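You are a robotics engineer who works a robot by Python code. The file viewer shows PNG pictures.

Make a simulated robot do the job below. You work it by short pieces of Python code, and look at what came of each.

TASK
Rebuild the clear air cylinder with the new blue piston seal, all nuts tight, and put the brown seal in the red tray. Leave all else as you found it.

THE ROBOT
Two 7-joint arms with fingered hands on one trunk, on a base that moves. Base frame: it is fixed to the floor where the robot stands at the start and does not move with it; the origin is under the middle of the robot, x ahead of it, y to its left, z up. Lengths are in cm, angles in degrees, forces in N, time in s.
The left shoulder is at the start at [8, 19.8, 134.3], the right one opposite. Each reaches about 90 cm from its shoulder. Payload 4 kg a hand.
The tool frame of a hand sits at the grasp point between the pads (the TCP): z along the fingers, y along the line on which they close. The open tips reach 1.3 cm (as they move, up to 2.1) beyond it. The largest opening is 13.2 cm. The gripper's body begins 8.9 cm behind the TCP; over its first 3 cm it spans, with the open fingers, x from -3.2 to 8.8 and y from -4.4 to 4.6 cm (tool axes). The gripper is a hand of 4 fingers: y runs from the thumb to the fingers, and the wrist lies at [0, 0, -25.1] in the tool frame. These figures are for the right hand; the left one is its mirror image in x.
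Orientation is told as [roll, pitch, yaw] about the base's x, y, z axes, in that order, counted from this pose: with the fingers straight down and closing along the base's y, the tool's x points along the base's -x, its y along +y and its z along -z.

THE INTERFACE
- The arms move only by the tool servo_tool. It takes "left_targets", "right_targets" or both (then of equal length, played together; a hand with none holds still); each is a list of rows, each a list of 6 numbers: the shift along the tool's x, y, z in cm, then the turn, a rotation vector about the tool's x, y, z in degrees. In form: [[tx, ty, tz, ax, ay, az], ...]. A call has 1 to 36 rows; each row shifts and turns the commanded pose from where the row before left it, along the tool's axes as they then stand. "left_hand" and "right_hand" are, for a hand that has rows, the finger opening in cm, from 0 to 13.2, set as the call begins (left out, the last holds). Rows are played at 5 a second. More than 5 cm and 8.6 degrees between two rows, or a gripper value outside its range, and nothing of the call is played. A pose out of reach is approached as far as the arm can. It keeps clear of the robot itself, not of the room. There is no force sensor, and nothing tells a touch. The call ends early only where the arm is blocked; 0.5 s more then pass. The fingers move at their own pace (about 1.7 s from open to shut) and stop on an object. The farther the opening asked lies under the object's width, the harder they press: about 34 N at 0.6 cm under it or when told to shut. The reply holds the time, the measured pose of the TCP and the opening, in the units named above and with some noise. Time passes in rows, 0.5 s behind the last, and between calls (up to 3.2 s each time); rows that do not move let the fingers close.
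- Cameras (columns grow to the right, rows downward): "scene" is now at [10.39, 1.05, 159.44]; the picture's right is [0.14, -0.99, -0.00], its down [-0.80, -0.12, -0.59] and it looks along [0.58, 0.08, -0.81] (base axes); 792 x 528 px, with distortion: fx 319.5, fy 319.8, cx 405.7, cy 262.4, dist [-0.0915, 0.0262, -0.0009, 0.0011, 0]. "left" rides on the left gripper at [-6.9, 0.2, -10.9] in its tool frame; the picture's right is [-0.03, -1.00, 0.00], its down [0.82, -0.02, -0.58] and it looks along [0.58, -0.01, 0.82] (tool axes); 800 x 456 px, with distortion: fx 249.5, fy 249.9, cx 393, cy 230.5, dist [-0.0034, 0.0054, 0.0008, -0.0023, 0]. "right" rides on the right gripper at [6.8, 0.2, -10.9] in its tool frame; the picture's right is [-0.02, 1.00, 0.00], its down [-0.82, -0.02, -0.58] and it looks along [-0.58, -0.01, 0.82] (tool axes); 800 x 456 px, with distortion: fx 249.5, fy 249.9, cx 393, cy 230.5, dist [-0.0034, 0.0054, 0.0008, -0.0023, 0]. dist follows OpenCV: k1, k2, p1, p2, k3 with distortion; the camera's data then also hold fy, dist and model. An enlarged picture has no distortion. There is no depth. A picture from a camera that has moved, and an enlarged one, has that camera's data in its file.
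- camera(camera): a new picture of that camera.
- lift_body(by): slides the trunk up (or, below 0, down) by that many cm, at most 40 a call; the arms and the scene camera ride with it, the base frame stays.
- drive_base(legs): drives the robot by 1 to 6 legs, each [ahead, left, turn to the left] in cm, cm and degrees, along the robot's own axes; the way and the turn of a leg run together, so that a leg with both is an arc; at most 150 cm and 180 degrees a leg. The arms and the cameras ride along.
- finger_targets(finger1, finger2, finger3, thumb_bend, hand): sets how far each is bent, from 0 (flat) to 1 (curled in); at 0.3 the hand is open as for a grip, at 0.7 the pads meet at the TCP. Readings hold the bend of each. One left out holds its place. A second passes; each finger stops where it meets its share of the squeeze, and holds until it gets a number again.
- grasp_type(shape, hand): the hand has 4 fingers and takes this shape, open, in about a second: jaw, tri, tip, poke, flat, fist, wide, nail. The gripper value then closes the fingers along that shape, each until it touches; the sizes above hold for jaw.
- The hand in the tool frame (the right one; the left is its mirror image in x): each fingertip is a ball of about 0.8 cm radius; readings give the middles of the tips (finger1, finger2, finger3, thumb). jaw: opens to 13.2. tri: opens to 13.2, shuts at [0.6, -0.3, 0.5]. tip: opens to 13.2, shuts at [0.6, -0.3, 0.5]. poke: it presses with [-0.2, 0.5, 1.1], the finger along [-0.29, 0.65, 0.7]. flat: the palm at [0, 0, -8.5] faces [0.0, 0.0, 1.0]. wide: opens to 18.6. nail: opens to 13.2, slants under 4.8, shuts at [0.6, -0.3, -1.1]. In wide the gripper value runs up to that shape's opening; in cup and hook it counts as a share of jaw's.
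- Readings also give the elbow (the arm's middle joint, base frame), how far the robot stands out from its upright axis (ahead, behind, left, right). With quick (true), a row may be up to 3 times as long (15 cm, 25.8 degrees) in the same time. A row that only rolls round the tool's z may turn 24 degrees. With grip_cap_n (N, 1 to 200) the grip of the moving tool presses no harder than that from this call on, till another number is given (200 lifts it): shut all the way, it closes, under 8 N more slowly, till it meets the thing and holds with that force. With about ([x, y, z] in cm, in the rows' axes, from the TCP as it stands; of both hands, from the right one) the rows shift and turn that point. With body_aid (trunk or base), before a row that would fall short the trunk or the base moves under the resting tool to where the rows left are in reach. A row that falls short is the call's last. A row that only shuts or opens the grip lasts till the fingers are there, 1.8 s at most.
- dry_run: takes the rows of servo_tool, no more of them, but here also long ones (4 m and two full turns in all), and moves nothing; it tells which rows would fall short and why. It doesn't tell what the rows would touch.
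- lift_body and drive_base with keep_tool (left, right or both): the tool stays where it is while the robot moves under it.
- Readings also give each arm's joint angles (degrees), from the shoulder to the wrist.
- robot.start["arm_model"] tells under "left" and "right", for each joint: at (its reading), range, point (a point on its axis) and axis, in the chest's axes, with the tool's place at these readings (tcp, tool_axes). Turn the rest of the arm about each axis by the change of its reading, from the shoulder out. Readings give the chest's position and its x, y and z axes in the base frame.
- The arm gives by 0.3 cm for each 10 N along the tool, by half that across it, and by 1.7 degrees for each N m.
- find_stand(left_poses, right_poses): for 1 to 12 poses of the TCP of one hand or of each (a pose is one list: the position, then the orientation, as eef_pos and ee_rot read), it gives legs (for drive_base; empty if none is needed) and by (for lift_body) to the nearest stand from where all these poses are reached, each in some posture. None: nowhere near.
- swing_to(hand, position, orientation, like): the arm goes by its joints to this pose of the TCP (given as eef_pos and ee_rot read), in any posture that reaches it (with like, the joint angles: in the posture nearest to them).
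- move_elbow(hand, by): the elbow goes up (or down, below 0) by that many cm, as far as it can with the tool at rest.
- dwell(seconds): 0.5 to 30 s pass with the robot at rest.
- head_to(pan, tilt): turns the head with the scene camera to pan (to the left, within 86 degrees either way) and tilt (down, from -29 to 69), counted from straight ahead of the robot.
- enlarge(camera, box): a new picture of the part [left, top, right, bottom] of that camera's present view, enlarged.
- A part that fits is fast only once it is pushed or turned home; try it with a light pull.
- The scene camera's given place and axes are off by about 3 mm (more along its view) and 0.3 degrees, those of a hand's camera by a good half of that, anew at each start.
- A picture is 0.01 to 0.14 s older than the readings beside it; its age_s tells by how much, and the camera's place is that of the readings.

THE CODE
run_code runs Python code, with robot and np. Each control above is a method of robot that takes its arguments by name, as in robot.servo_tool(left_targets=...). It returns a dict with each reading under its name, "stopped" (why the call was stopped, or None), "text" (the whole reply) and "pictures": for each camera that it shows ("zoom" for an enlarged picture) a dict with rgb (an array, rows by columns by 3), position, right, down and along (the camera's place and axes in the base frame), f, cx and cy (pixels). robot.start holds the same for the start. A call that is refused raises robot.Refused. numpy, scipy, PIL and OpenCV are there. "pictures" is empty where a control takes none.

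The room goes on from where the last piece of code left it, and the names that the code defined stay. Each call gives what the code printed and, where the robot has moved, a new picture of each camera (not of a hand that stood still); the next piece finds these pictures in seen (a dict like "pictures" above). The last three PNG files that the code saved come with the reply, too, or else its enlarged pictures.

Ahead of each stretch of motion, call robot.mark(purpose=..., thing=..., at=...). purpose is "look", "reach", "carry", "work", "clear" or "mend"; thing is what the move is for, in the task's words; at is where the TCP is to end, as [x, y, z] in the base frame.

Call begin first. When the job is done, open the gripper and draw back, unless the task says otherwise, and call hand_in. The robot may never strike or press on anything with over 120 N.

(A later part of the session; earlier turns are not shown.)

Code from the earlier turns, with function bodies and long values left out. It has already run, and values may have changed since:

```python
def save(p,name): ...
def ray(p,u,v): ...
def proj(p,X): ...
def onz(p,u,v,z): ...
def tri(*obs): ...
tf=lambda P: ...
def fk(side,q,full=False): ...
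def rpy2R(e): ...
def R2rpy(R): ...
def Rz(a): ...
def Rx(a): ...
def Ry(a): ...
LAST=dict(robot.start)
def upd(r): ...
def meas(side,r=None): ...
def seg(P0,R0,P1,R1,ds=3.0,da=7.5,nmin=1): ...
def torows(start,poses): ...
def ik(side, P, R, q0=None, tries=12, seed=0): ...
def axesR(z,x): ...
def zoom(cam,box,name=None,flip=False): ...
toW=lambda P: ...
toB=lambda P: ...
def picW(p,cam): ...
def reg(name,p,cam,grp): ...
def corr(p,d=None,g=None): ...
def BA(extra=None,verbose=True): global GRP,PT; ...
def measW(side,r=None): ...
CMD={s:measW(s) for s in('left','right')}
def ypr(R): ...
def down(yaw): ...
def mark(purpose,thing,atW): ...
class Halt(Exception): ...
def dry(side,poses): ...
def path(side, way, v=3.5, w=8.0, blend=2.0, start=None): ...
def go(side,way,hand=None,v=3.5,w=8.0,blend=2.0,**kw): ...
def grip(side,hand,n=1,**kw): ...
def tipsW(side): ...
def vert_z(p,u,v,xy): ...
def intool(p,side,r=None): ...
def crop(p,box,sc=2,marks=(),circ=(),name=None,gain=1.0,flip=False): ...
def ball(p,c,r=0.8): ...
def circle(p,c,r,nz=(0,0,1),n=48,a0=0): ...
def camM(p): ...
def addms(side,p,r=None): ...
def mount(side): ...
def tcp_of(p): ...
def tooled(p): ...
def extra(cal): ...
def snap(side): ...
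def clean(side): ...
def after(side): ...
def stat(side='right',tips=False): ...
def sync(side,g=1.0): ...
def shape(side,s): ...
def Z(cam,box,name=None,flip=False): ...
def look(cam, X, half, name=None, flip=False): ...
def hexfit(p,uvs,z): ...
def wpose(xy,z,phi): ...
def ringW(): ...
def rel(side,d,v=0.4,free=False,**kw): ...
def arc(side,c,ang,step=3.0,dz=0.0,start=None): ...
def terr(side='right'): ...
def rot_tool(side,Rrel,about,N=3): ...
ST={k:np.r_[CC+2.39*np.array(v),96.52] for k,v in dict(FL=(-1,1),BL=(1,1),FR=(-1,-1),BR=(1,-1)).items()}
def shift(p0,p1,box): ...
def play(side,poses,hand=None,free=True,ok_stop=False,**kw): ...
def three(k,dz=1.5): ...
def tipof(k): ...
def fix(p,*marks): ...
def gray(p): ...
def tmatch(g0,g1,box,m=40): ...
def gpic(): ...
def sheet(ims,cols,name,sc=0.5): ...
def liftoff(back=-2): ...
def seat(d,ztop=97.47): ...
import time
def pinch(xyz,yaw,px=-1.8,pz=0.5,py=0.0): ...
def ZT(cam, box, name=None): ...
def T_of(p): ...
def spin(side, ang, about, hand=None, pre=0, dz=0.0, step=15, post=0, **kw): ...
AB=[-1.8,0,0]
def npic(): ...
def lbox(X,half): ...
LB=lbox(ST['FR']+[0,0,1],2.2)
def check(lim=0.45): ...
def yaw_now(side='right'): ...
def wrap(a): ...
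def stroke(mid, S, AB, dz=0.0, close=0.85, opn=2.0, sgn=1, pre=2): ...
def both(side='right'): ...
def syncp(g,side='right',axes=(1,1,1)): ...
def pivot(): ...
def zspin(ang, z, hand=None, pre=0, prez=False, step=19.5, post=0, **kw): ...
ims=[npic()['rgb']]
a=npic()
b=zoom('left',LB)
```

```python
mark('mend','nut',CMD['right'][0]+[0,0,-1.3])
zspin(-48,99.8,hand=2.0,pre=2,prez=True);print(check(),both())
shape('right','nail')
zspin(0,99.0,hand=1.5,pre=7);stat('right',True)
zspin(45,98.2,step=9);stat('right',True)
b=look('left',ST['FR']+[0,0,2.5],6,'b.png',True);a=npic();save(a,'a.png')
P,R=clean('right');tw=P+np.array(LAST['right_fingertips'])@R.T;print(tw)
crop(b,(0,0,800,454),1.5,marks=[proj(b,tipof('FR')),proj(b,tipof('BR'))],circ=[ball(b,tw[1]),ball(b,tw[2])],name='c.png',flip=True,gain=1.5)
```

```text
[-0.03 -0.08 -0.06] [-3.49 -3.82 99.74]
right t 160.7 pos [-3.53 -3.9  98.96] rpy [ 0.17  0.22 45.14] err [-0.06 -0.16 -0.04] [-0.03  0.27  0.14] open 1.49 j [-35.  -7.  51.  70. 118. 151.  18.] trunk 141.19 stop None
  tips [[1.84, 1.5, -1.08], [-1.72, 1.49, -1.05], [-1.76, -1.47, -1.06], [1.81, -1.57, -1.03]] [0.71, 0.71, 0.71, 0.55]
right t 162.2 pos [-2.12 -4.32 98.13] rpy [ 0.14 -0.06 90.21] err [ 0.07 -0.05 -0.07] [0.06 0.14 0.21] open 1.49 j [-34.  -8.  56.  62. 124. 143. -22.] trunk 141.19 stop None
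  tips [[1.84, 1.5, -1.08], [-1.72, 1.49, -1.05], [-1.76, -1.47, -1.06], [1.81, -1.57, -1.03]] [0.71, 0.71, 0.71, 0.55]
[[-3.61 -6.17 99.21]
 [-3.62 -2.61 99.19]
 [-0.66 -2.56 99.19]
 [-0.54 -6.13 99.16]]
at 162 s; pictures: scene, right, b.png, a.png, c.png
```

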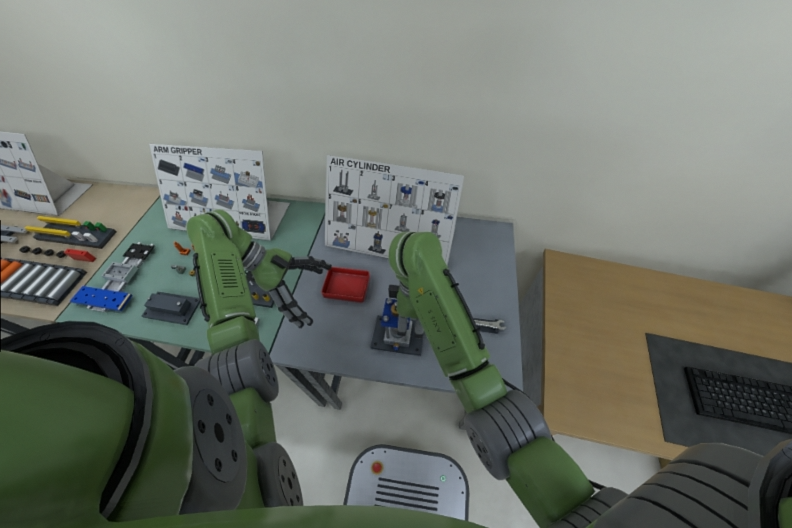

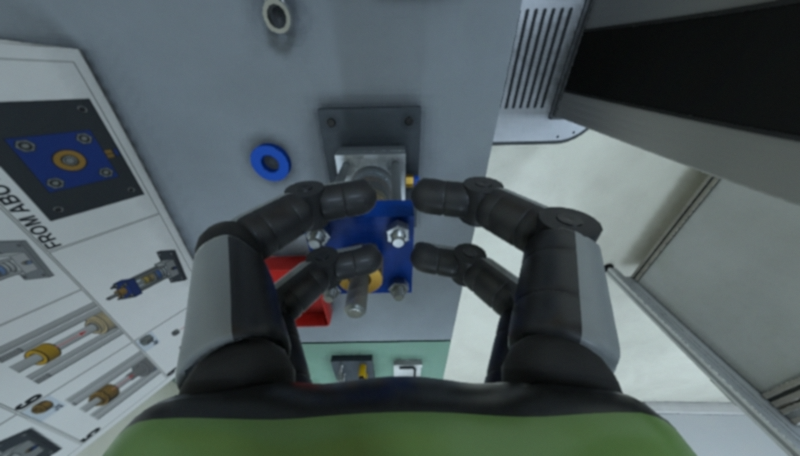

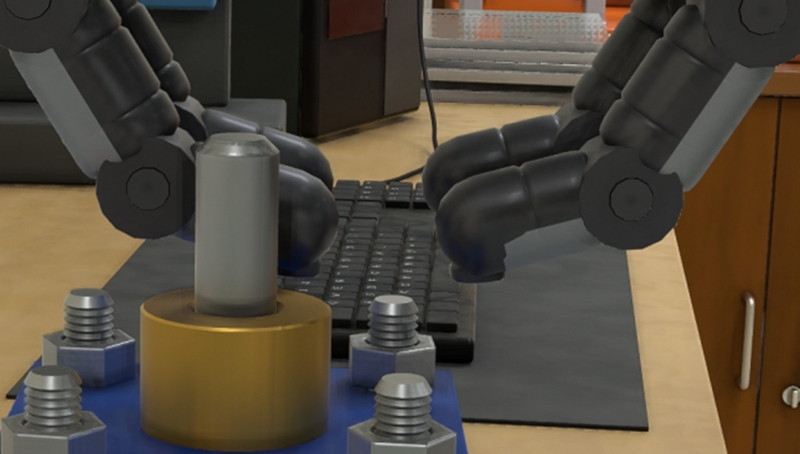

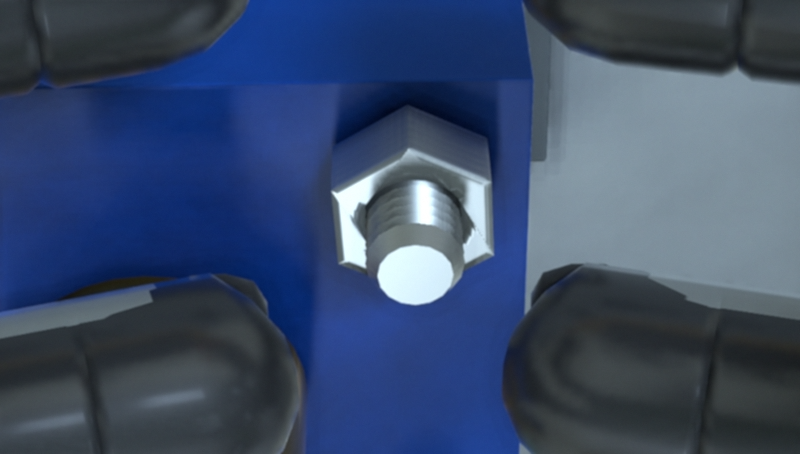

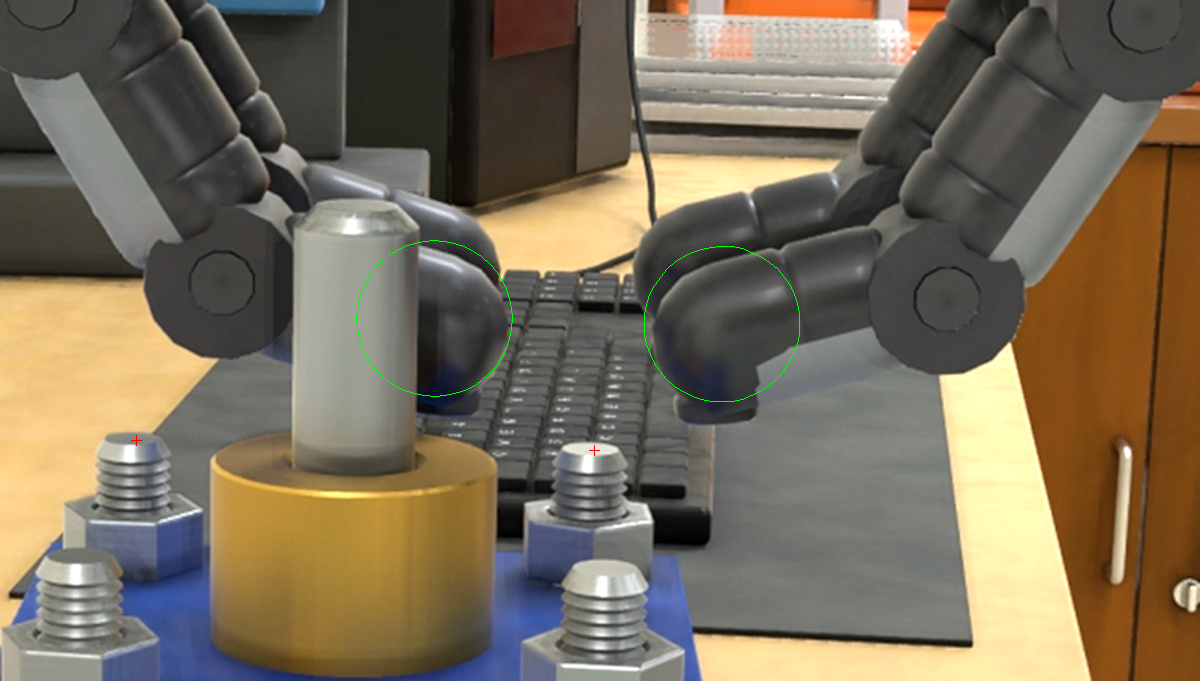

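```python
xt=onz(a,415,274,0.35);print(xt)
PX=-1.8
def ppose(yaw,z): 
    R=down(yaw);P=np.array([PV[0],PV[1],z])-R@np.array([PX,0,0]);return P,R
P,R=CMD['right'];PV=(P+R@np.array([xt[0],xt[1],0]))[:2];print(PV,pivot())
def turn_to(yaw,z,hand=None,pre=0,step=18.5,post=0,zfirst=False,**kw):
    y0=yaw_now();z0=CMD['right'][0][2];d=wrap(yaw-y0);N=max(1,int(np.ceil(abs(d)/step-1e-9)))
    if zfirst and pre: ps=[ppose(y0,z0+(z-z0)*(k+1)/pre) for k in range(pre)]+[ppose(y0+d*(k+1)/N,z) for k in range(N)]
    else: ps=[CMD['right']]*pre+[ppose(y0+d*(k+1)/N,z0+(z-z0)*(k+1)/N) for k in range(N)]
    ps+=[ps[-1]]*post
    play('right',ps,hand=hand,free=False,quick=True,**kw);return check()
mark('work','nut',ppose(0,96.85)[0])
turn_to(20,97.3,step=12);print(turn_to(0,96.85,step=10),both());ims=[npic()['rgb']]
grip('right',0.5);print(check(),LAST['right_fingertips'],LAST['right_opening']);ims.append(npic()['rgb'])
print(turn_to(90,96.85),LAST['right_fingertips']);ims.append(npic()['rgb'])
b=look('left',ST['FR']+[0,0,1.2],5,'b.png',True)
sheet(ims,2,'a.png',0.7)
```

```text
[-1.9   0.13  0.35]
[-2.32 -2.37] [-2.19 -2.47 98.2 ]
[-0.03 -0.07  0.01] [-4.14 -2.45 96.86]
[-0.02 -0.11 -0.03] [[1.82, 0.44, -1.49], [-1.85, 1.17, -1.12], [-1.72, -1.23, -1.13], [1.84, -0.62, -1.46]] 0.63
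[0.07 0.01 0.09] [[1.83, 0.93, -1.16], [-1.9, 1.17, -0.96], [-1.85, -1.06, -1.02], [1.79, -1.09, -1.08]]
at 167 s; pictures: scene, right, b.png, a.png
```

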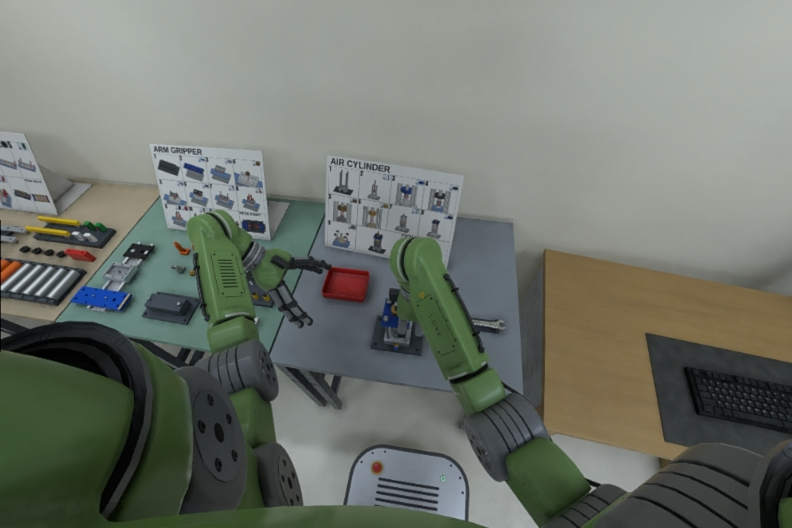

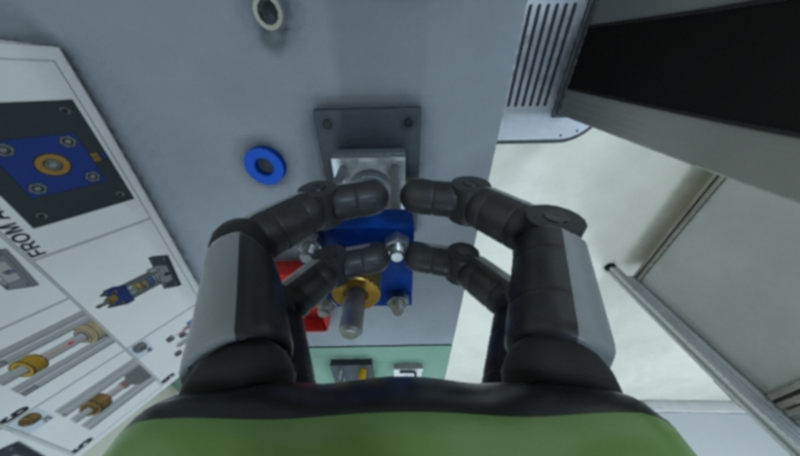

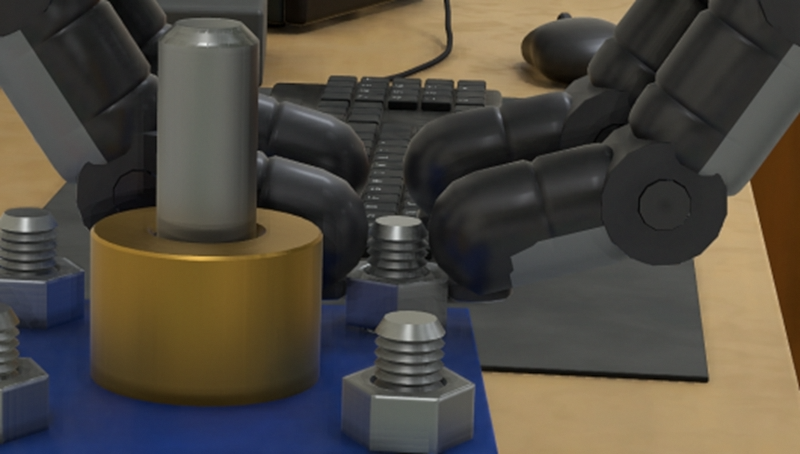

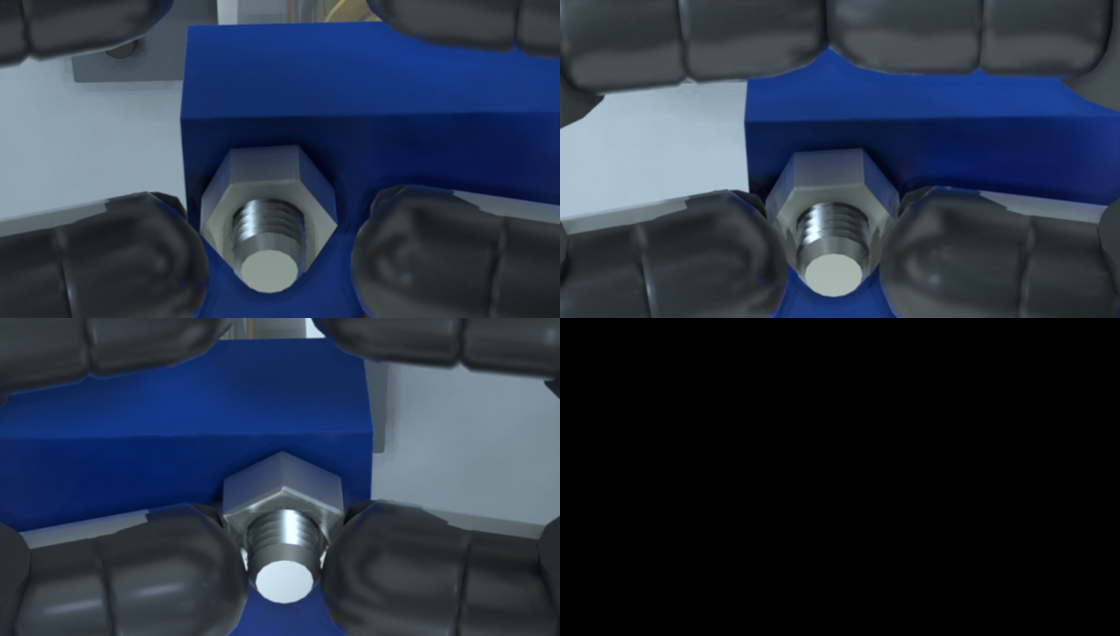

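```python
PV=PV+[0.03,-0.08]
print(turn_to(0,96.85,hand=1.5,pre=1));ims=[npic()['rgb']]
print(turn_to(20,96.85,hand=0.5,pre=2,step=10),LAST['right_fingertips']);ims.append(npic()['rgb'])
print(turn_to(45,96.85,step=12.5),LAST['right_fingertips']);ims.append(npic()['rgb'])
print(turn_to(90,96.85),LAST['right_fingertips']);ims.append(npic()['rgb'])
c=look('left',np.array([0,0,97.5]),4.2,'b.png',True)
sheet(ims,2,'a.png',0.7)
```

```text
[ 0.02  0.03 -0.04]
[0.09 0.05 0.04] [[1.71, 1.14, -1.14], [-1.74, 1.24, -0.98], [-1.82, -1.22, -0.94], [1.76, -1.02, -1.04]]
[ 0.11 -0.05 -0.04] [[1.71, 1.14, -1.14], [-1.74, 1.24, -0.98], [-1.73, -1.11, -1.0], [1.76, -1.02, -1.04]]
[-0.08  0.03 -0.05] [[1.71, 1.14, -1.14], [-1.74, 1.24, -0.98], [-1.89, -1.22, -1.15], [1.76, -1.02, -1.04]]
at 173 s; pictures: scene, b.png, a.png
```

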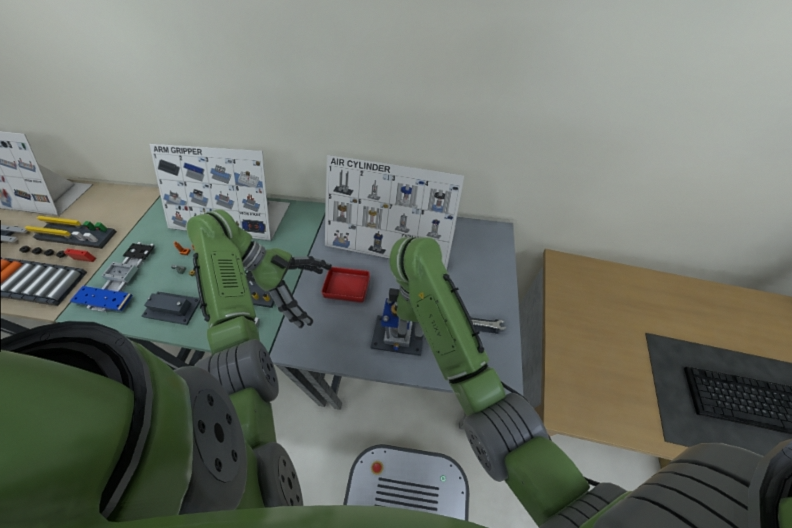

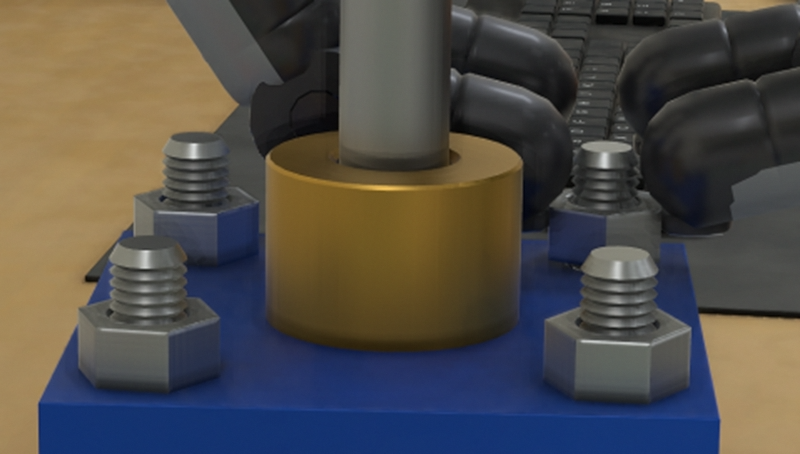

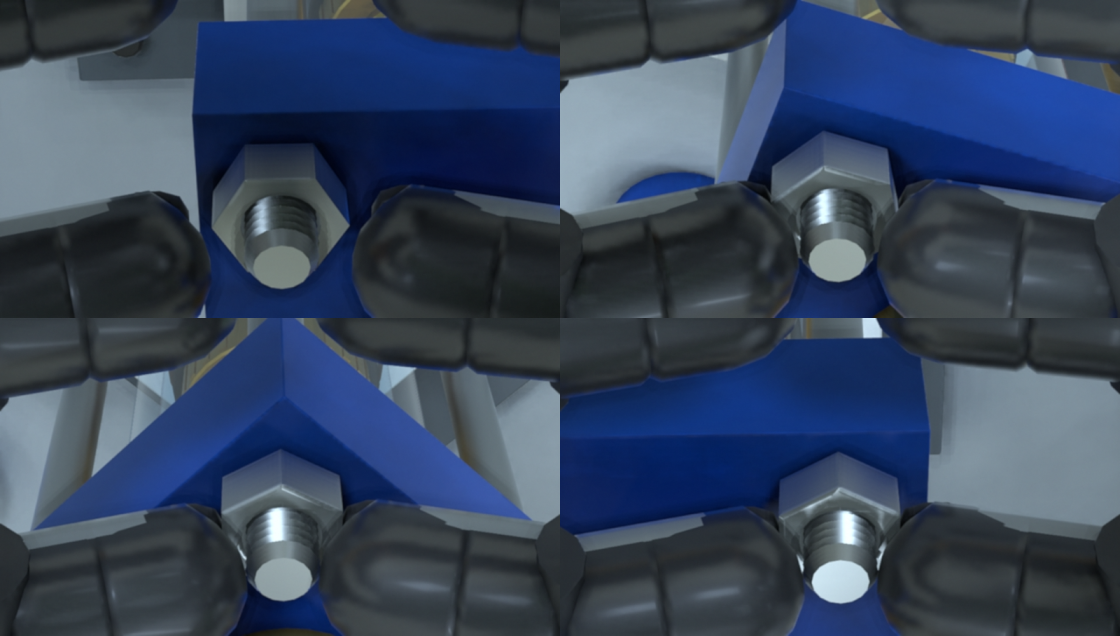

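```python
print(turn_to(0,96.87,hand=1.5,pre=1));ims=[npic()['rgb']]
print(turn_to(20,96.87,hand=0.0,pre=3,step=10),LAST['right_fingertips']);ims.append(npic()['rgb'])
print(turn_to(90,96.9),LAST['right_fingertips']);ims.append(npic()['rgb'])
c=look('left',np.array([0,0,97.5]),4.2,'b.png',True)
sheet(ims,2,'a.png',0.7)
```

```text
[ 0.2   0.02 -0.03]
[0.1  0.04 0.  ] [[1.79, 0.43, -1.31], [-1.81, 1.19, -1.04], [-1.8, -1.26, -1.14], [1.85, -0.53, -1.27]]
[-0.05  0.08 -0.12] [[1.79, 0.43, -1.31], [-1.85, 1.3, -1.15], [-1.8, -1.26, -1.14], [1.85, -0.53, -1.27]]
at 179 s; pictures: scene, right, b.png, a.png
```

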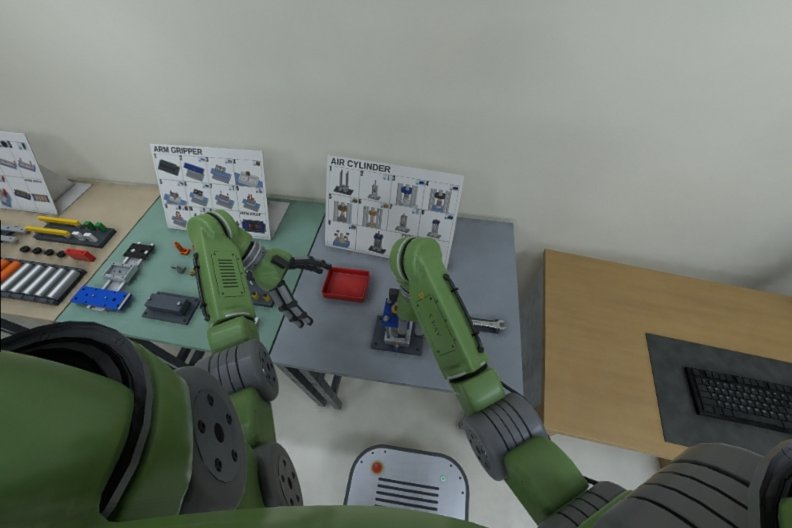

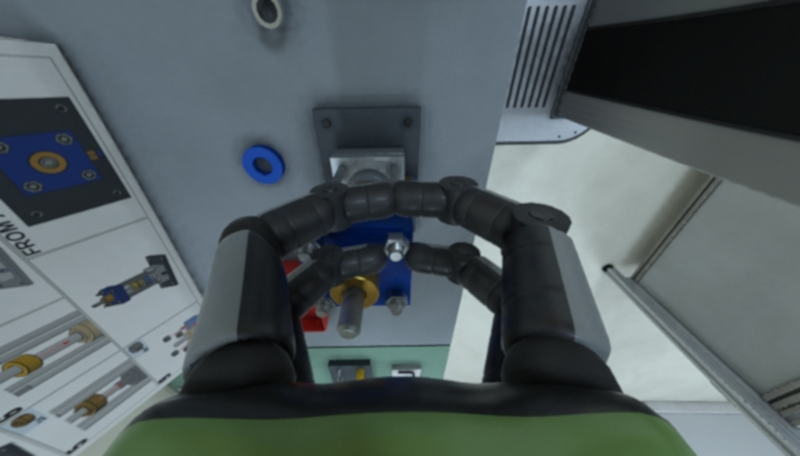

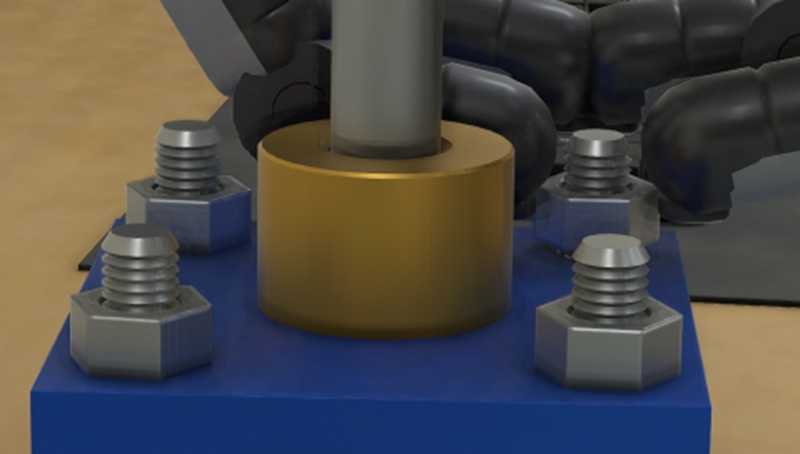

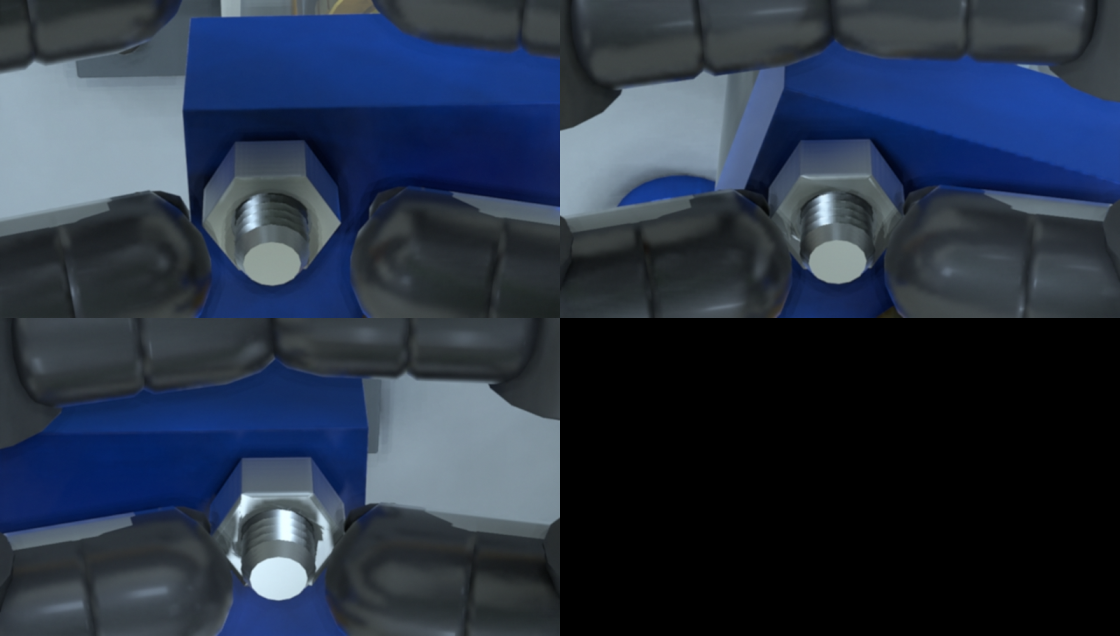

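```python
PITCH=0.125
rise=0.145
def cycle(mid,sgn=1,S=90,hz=0.2,opn=1.5,close=0.0,back=True):
    global rise
    z=max(96.85,96.52+rise+hz)
    e1=np.zeros(3)
    if back:
        e1=turn_to(mid-sgn*S/2,z,hand=opn,pre=1);syncp(0.25,axes=(0,0,1))
    rise+=sgn*PITCH*S/360
    e2=turn_to(mid+sgn*S/2,max(96.85,96.52+rise+hz),hand=close,pre=3,zfirst=False)
    return np.r_[e1,e2]
def run(mid,n,sgn=1,every=3,LBX=None,**kw):
    ims=[];lms=[];E=[]
    for i in range(n):
        E.append(cycle(mid,sgn,**kw))
        if (n-1-i)%every==0: ims.append(npic()['rgb']);lms.append(zoom('left',LBX or LB)['rgb'][::-1,::-1])
    print('mean err',np.mean(E,0),'max',np.abs(E).max(0),'rise',round(rise,3),'t',LAST['t'],'trunk',LAST['chest position'][2])
    sheet(ims,2,'a.png',0.6);sheet(lms,2,'b.png',0.7)
NB=[345,215,447,278]
t0=time.time();run(45,12);print(time.time()-t0)
```

```text
mean err [ 0.11  0.04 -0.01 -0.05  0.04  0.01] max [0.28 0.17 0.1  0.14 0.2  0.06] rise 0.52 t 239.8 trunk 141.6
54.767274379730225
at 240 s; pictures: scene, right, a.png, b.png
```

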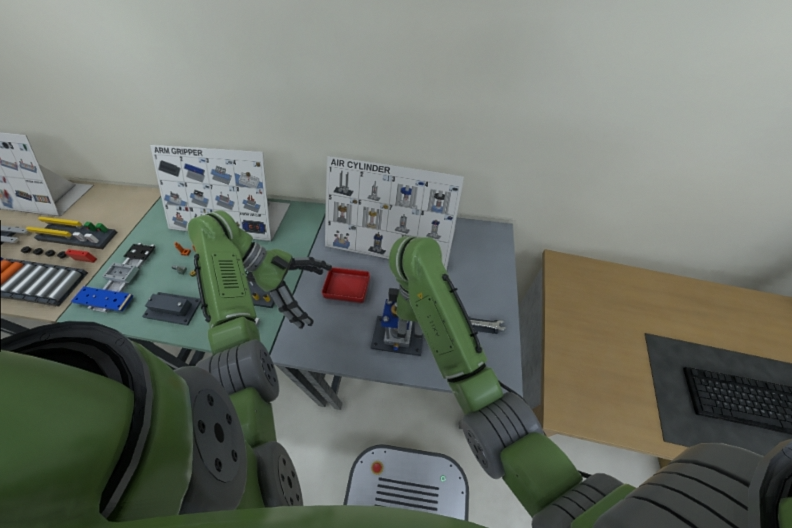

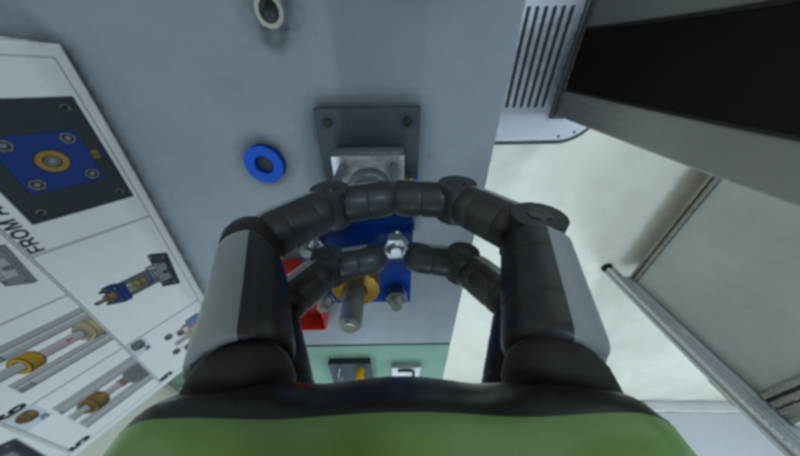

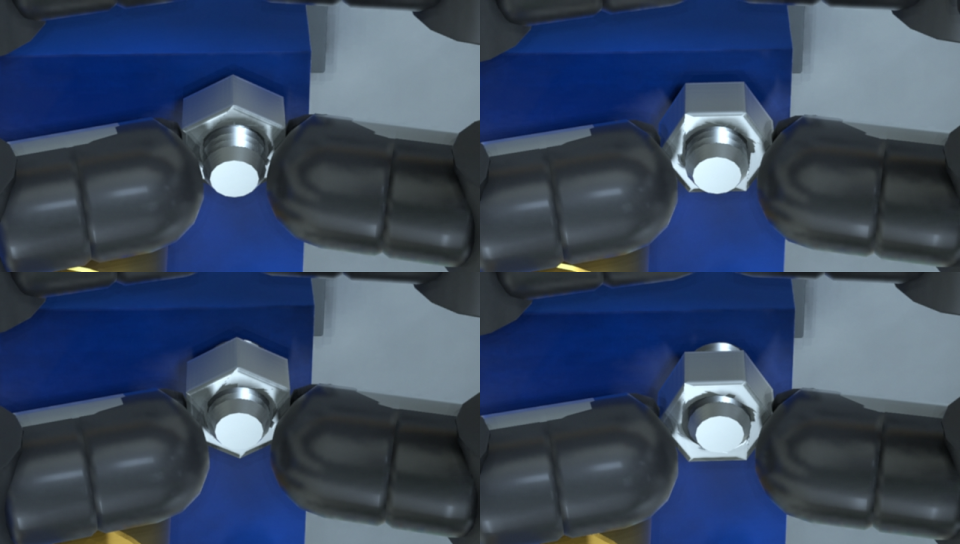

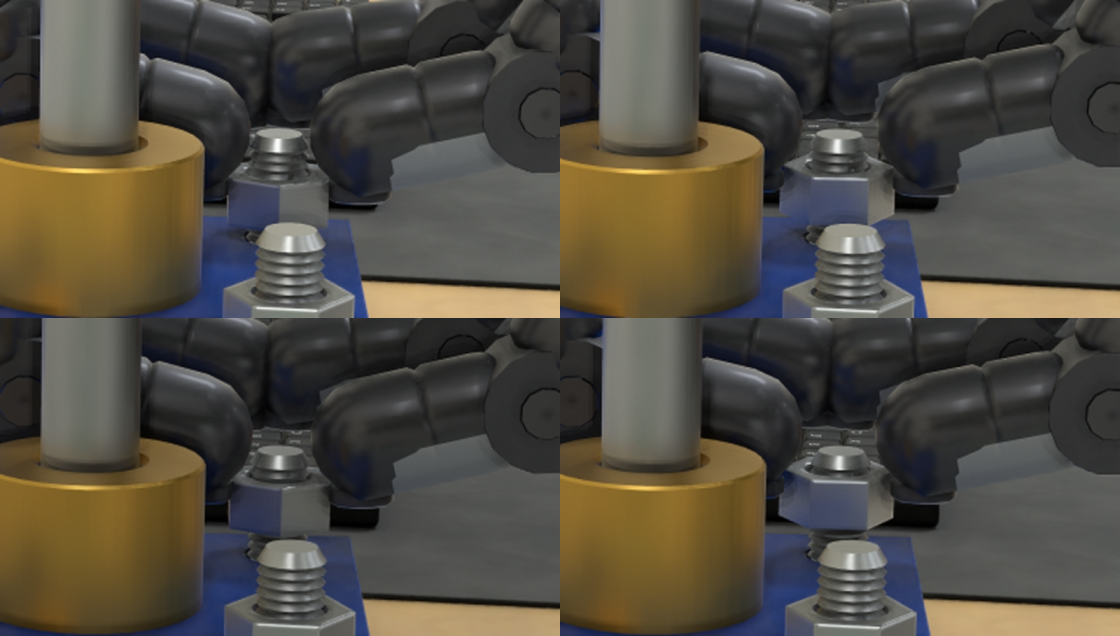

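```python
rise=0.44;PV=PV+[-0.02,-0.02]
run(45,12)
```

```text
right t 260.6 pos [-2.41 -3.61 97.45] rpy [-0.11 -0.57 90.22] err [-0.11  0.66  0.17] [ 0.57 -0.11  0.22] open 0.0 j [-34.  -2.  42.  73. 122. 146. -25.] trunk 141.65 stop None
  tips [[1.82, 0.48, -1.12], [-1.84, 0.64, -1.03], [-1.79, -0.52, -1.53], [1.88, -0.58, -1.21]] [0.77, 0.75, 0.77, 0.86]
Traceback (most recent call last):
  File "code73", line 16, in run
    E.append(cycle(mid,sgn,**kw))
             ~~~~~^^^^^^^^^^^^^^
  File "code73", line 11, in cycle
    e2=turn_to(mid+sgn*S/2,max(96.85,96.52+rise+hz),hand=close,pre=3,zfirst=False)
  File "code70", line 12, in turn_to
    play('right',ps,hand=hand,free=False,quick=True,**kw);return check()
                                                                 ~~~~~^^
  File "code64", line 4, in check
    if np.linalg.norm(e)>lim: stat('right',True);raise Halt('hand held back %s'%e)
                                                 ^^^^^^^^^^^^^^^^^^^^^^^^^^^^^^^^^
Halt: hand held back [-0.07  0.67  0.21]
at 261 s; pictures: scene, right, 606_zoom.png, 607_zoom.png
```

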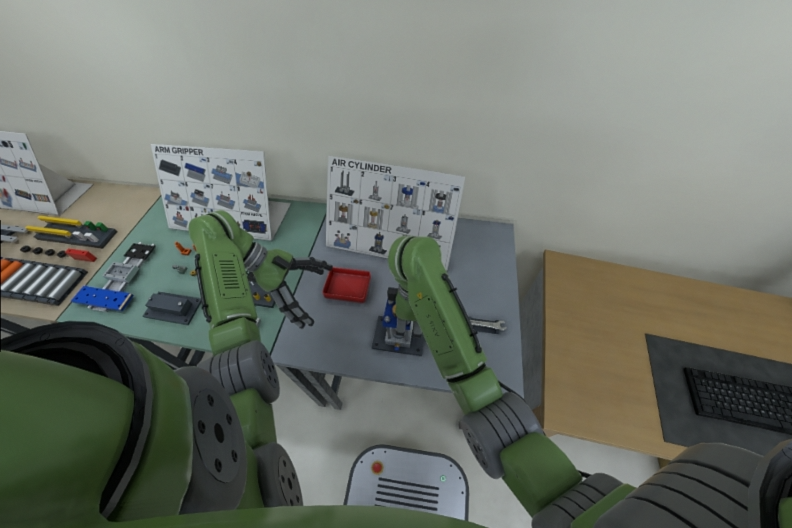

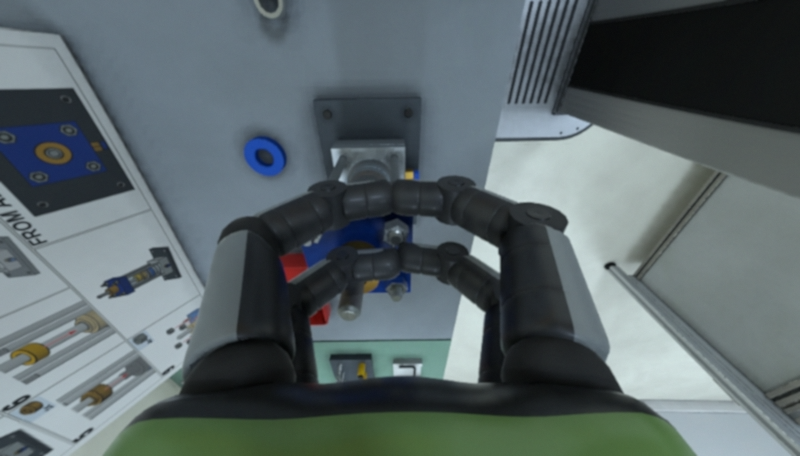

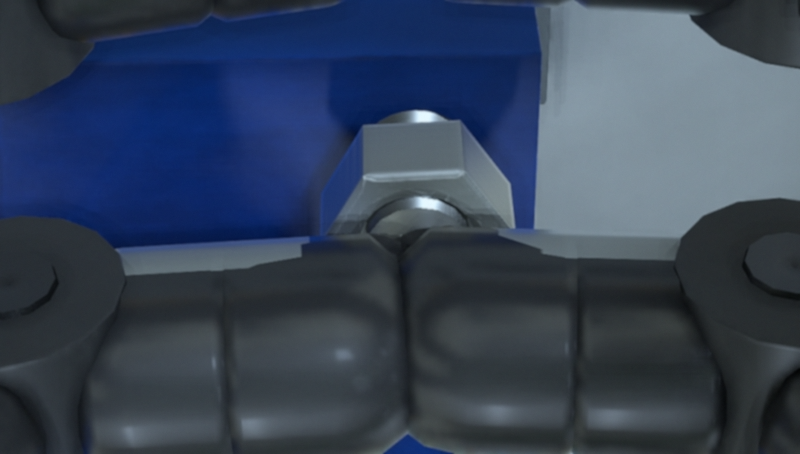

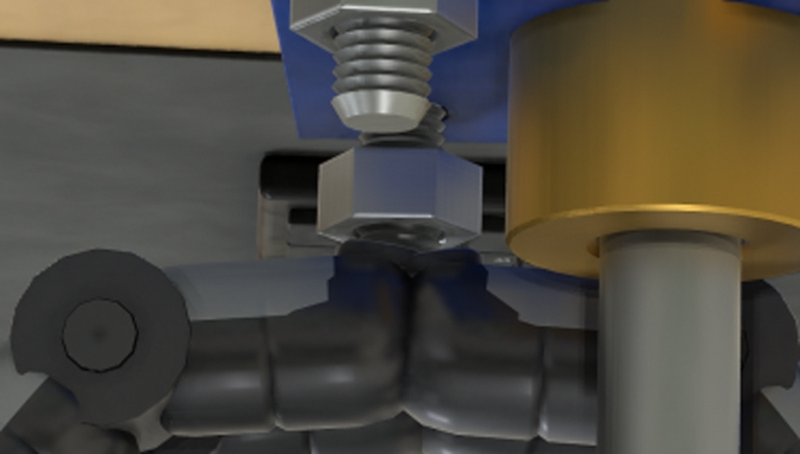

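```python
mark('mend','nut',CMD['right'][0])
P,R=CMD['right'];print(rise)
play('right',[(P+[0,.5,0],R),(P+[0,.6,0],R),(P+[0,.6,0],R),(P+[0,.3,0],R),(P,R)],hand=1.6,free=False);stat('right',True)
a=npic();save(a,'a.png');b=zoom('left',LB);crop(b,(200,60,650,400),2,name='b.png',flip=True,gain=1.4)
```

```text
0.565
right t 262.1 pos [-2.   -4.18 97.18] rpy [-0.19 -0.09 89.83] err [ 0.31  0.1  -0.11] [ 0.09 -0.19 -0.17] open 1.72 j [-34.  -2.  42.  72. 121. 146. -25.] trunk 141.54 stop None
  tips [[1.84, 1.56, -1.16], [-1.82, 1.6, -1.1], [-1.84, -2.07, -0.88], [1.84, -1.57, -1.01]] [0.71, 0.71, 0.67, 0.56]
at 262 s; pictures: scene, right, a.png, b.png
```

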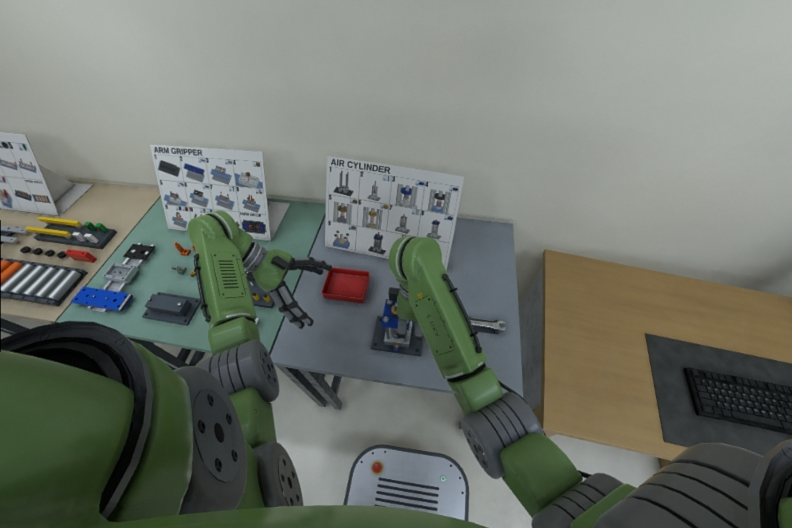

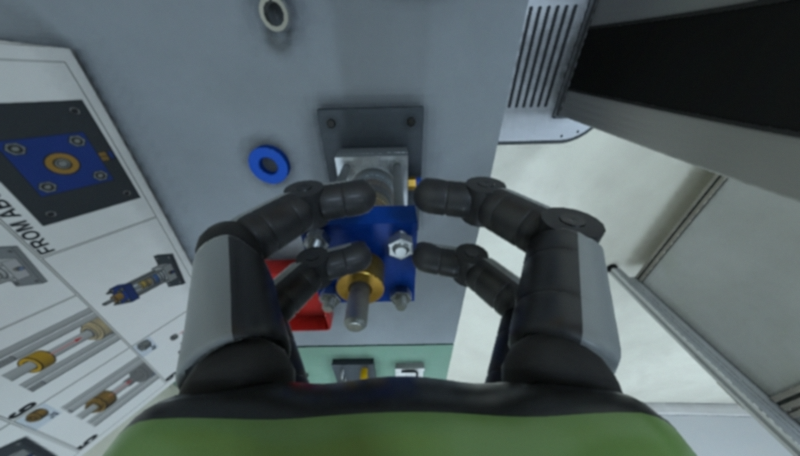

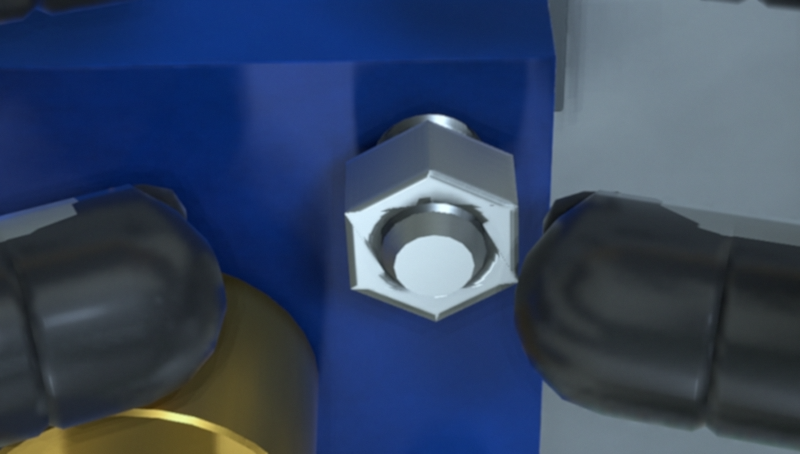

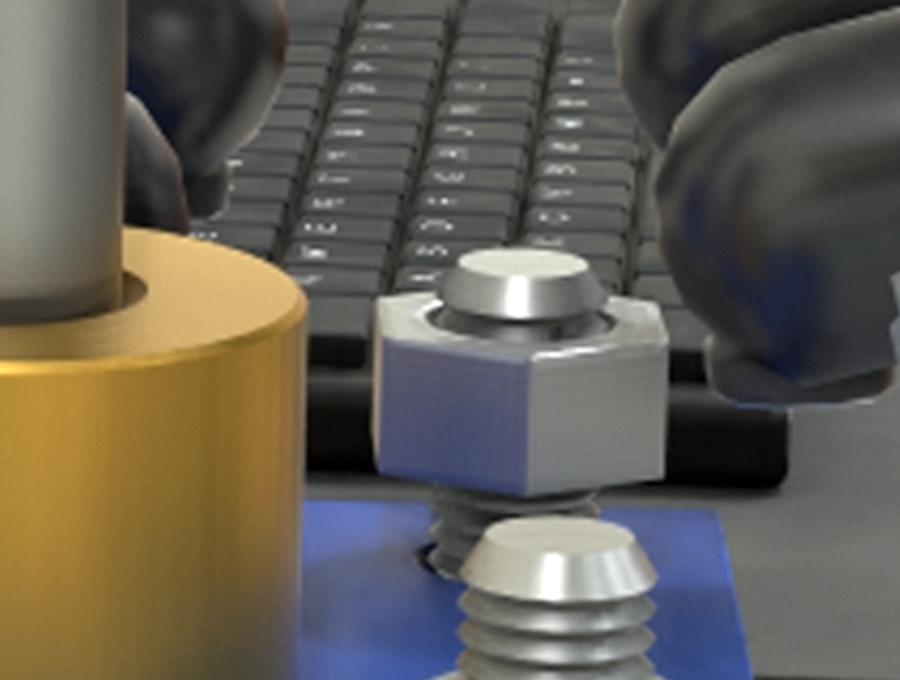

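```python
print(turn_to(90,98.0,pre=3,zfirst=True,hand=1.6));stat('right',True)
print(turn_to(60,97.8,step=10));stat('right',True)
a=npic();save(a,'a.png')
```

```text
[ 0.16 -0.01  0.03]
right t 263.1 pos [-2.1  -4.28 98.01] rpy [-0.12 -0.17 89.77] err [ 0.21 -0.01  0.01] [ 0.17 -0.12 -0.23] open 1.65 j [-34.  -3.  44.  72. 120. 148. -26.] trunk 141.5 stop None
  tips [[1.84, 1.56, -1.16], [-1.82, 1.6, -1.1], [-1.69, -1.64, -1.11], [1.84, -1.57, -1.01]] [0.71, 0.71, 0.71, 0.56]
[ 0.19  0.13 -0.07]
right t 264.1 pos [-3.03 -3.97 97.74] rpy [ 0.   -0.27 59.8 ] err [ 0.18  0.06 -0.06] [ 0.23 -0.13 -0.2 ] open 1.65 j [-35.  -1.  38.  78. 117. 152.   2.] trunk 141.5 stop None
  tips [[1.84, 1.56, -1.16], [-1.82, 1.6, -1.1], [-1.69, -1.64, -1.11], [1.84, -1.57, -1.01]] [0.71, 0.71, 0.71, 0.56]
at 264 s; pictures: scene, right, a.png
```

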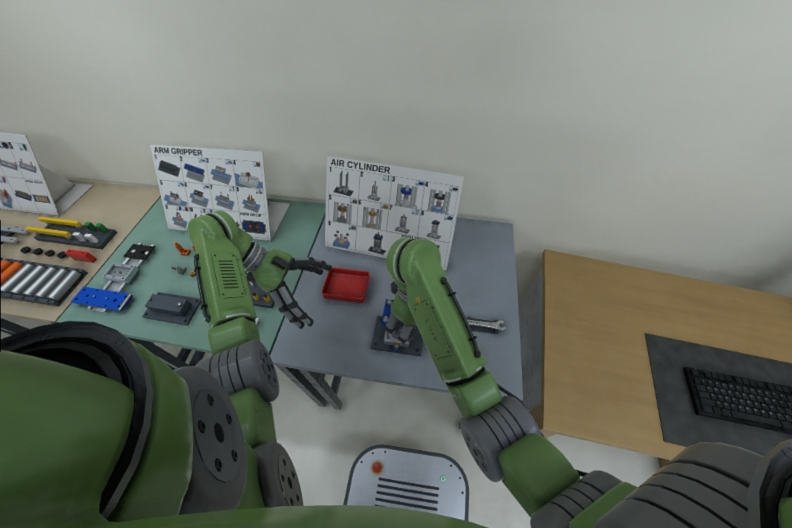

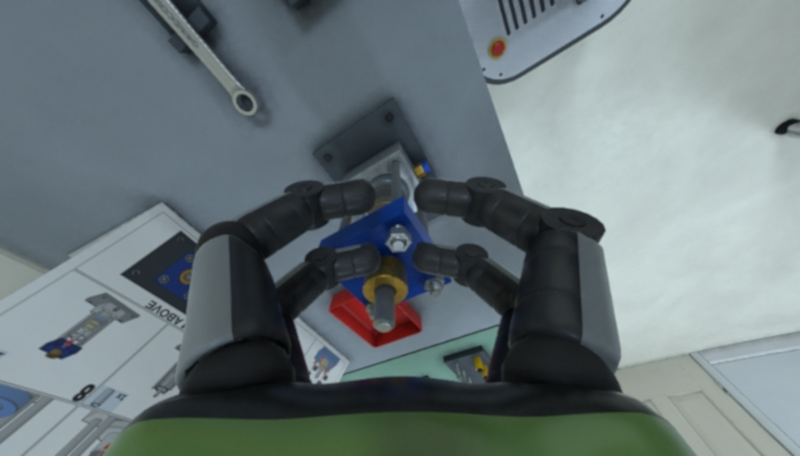

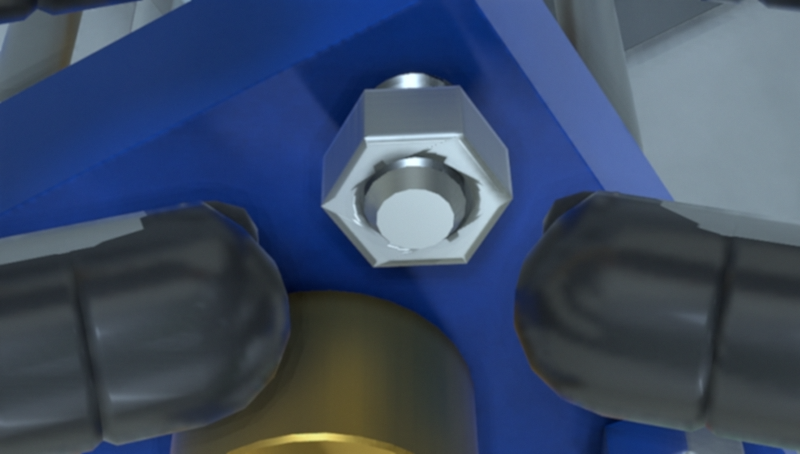

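```python
def centre(a,u,v,ztip=97.81):
    global PV
    z=(both()[2]+CMD['right'][0][2])/2
    xt=onz(a,u,v,z-ztip);P,R=CMD['right'];new=(P+R@np.array([xt[0],xt[1],0]))[:2];print('stud in tool',xt,'PV',PV,'->',new);PV=new
centre(a,415,218)
mark('work','nut',ppose(30,97.1)[0])
turn_to(30,97.6,step=15);print(turn_to(30,97.08,pre=2,zfirst=True));ims=[npic()['rgb']]
grip('right',0.45);print(check(),LAST['right_fingertips']);ims.append(npic()['rgb'])
print(turn_to(30,97.45,pre=3,zfirst=True),LAST['right_fingertips']);ims.append(npic()['rgb'])
sheet(ims,2,'a.png',0.7);b=zoom('left',LB,'b.png',True)
```

```text
stud in tool [-1.75  0.12 -0.05] PV [-2.31 -2.47] -> [-2.44 -2.46]
[ 0.21  0.12 -0.  ]
[0.12 0.07 0.03] [[1.79, 0.8, -1.15], [-1.87, 1.12, -1.11], [-1.73, -1.24, -1.02], [1.79, -0.99, -1.09]]
[ 0.21  0.12 -0.12] [[1.79, 1.01, -1.06], [-1.77, 1.11, -1.03], [-1.74, -1.2, -0.94], [1.77, -1.0, -1.04]]
at 269 s; pictures: scene, right, a.png, b.png
```

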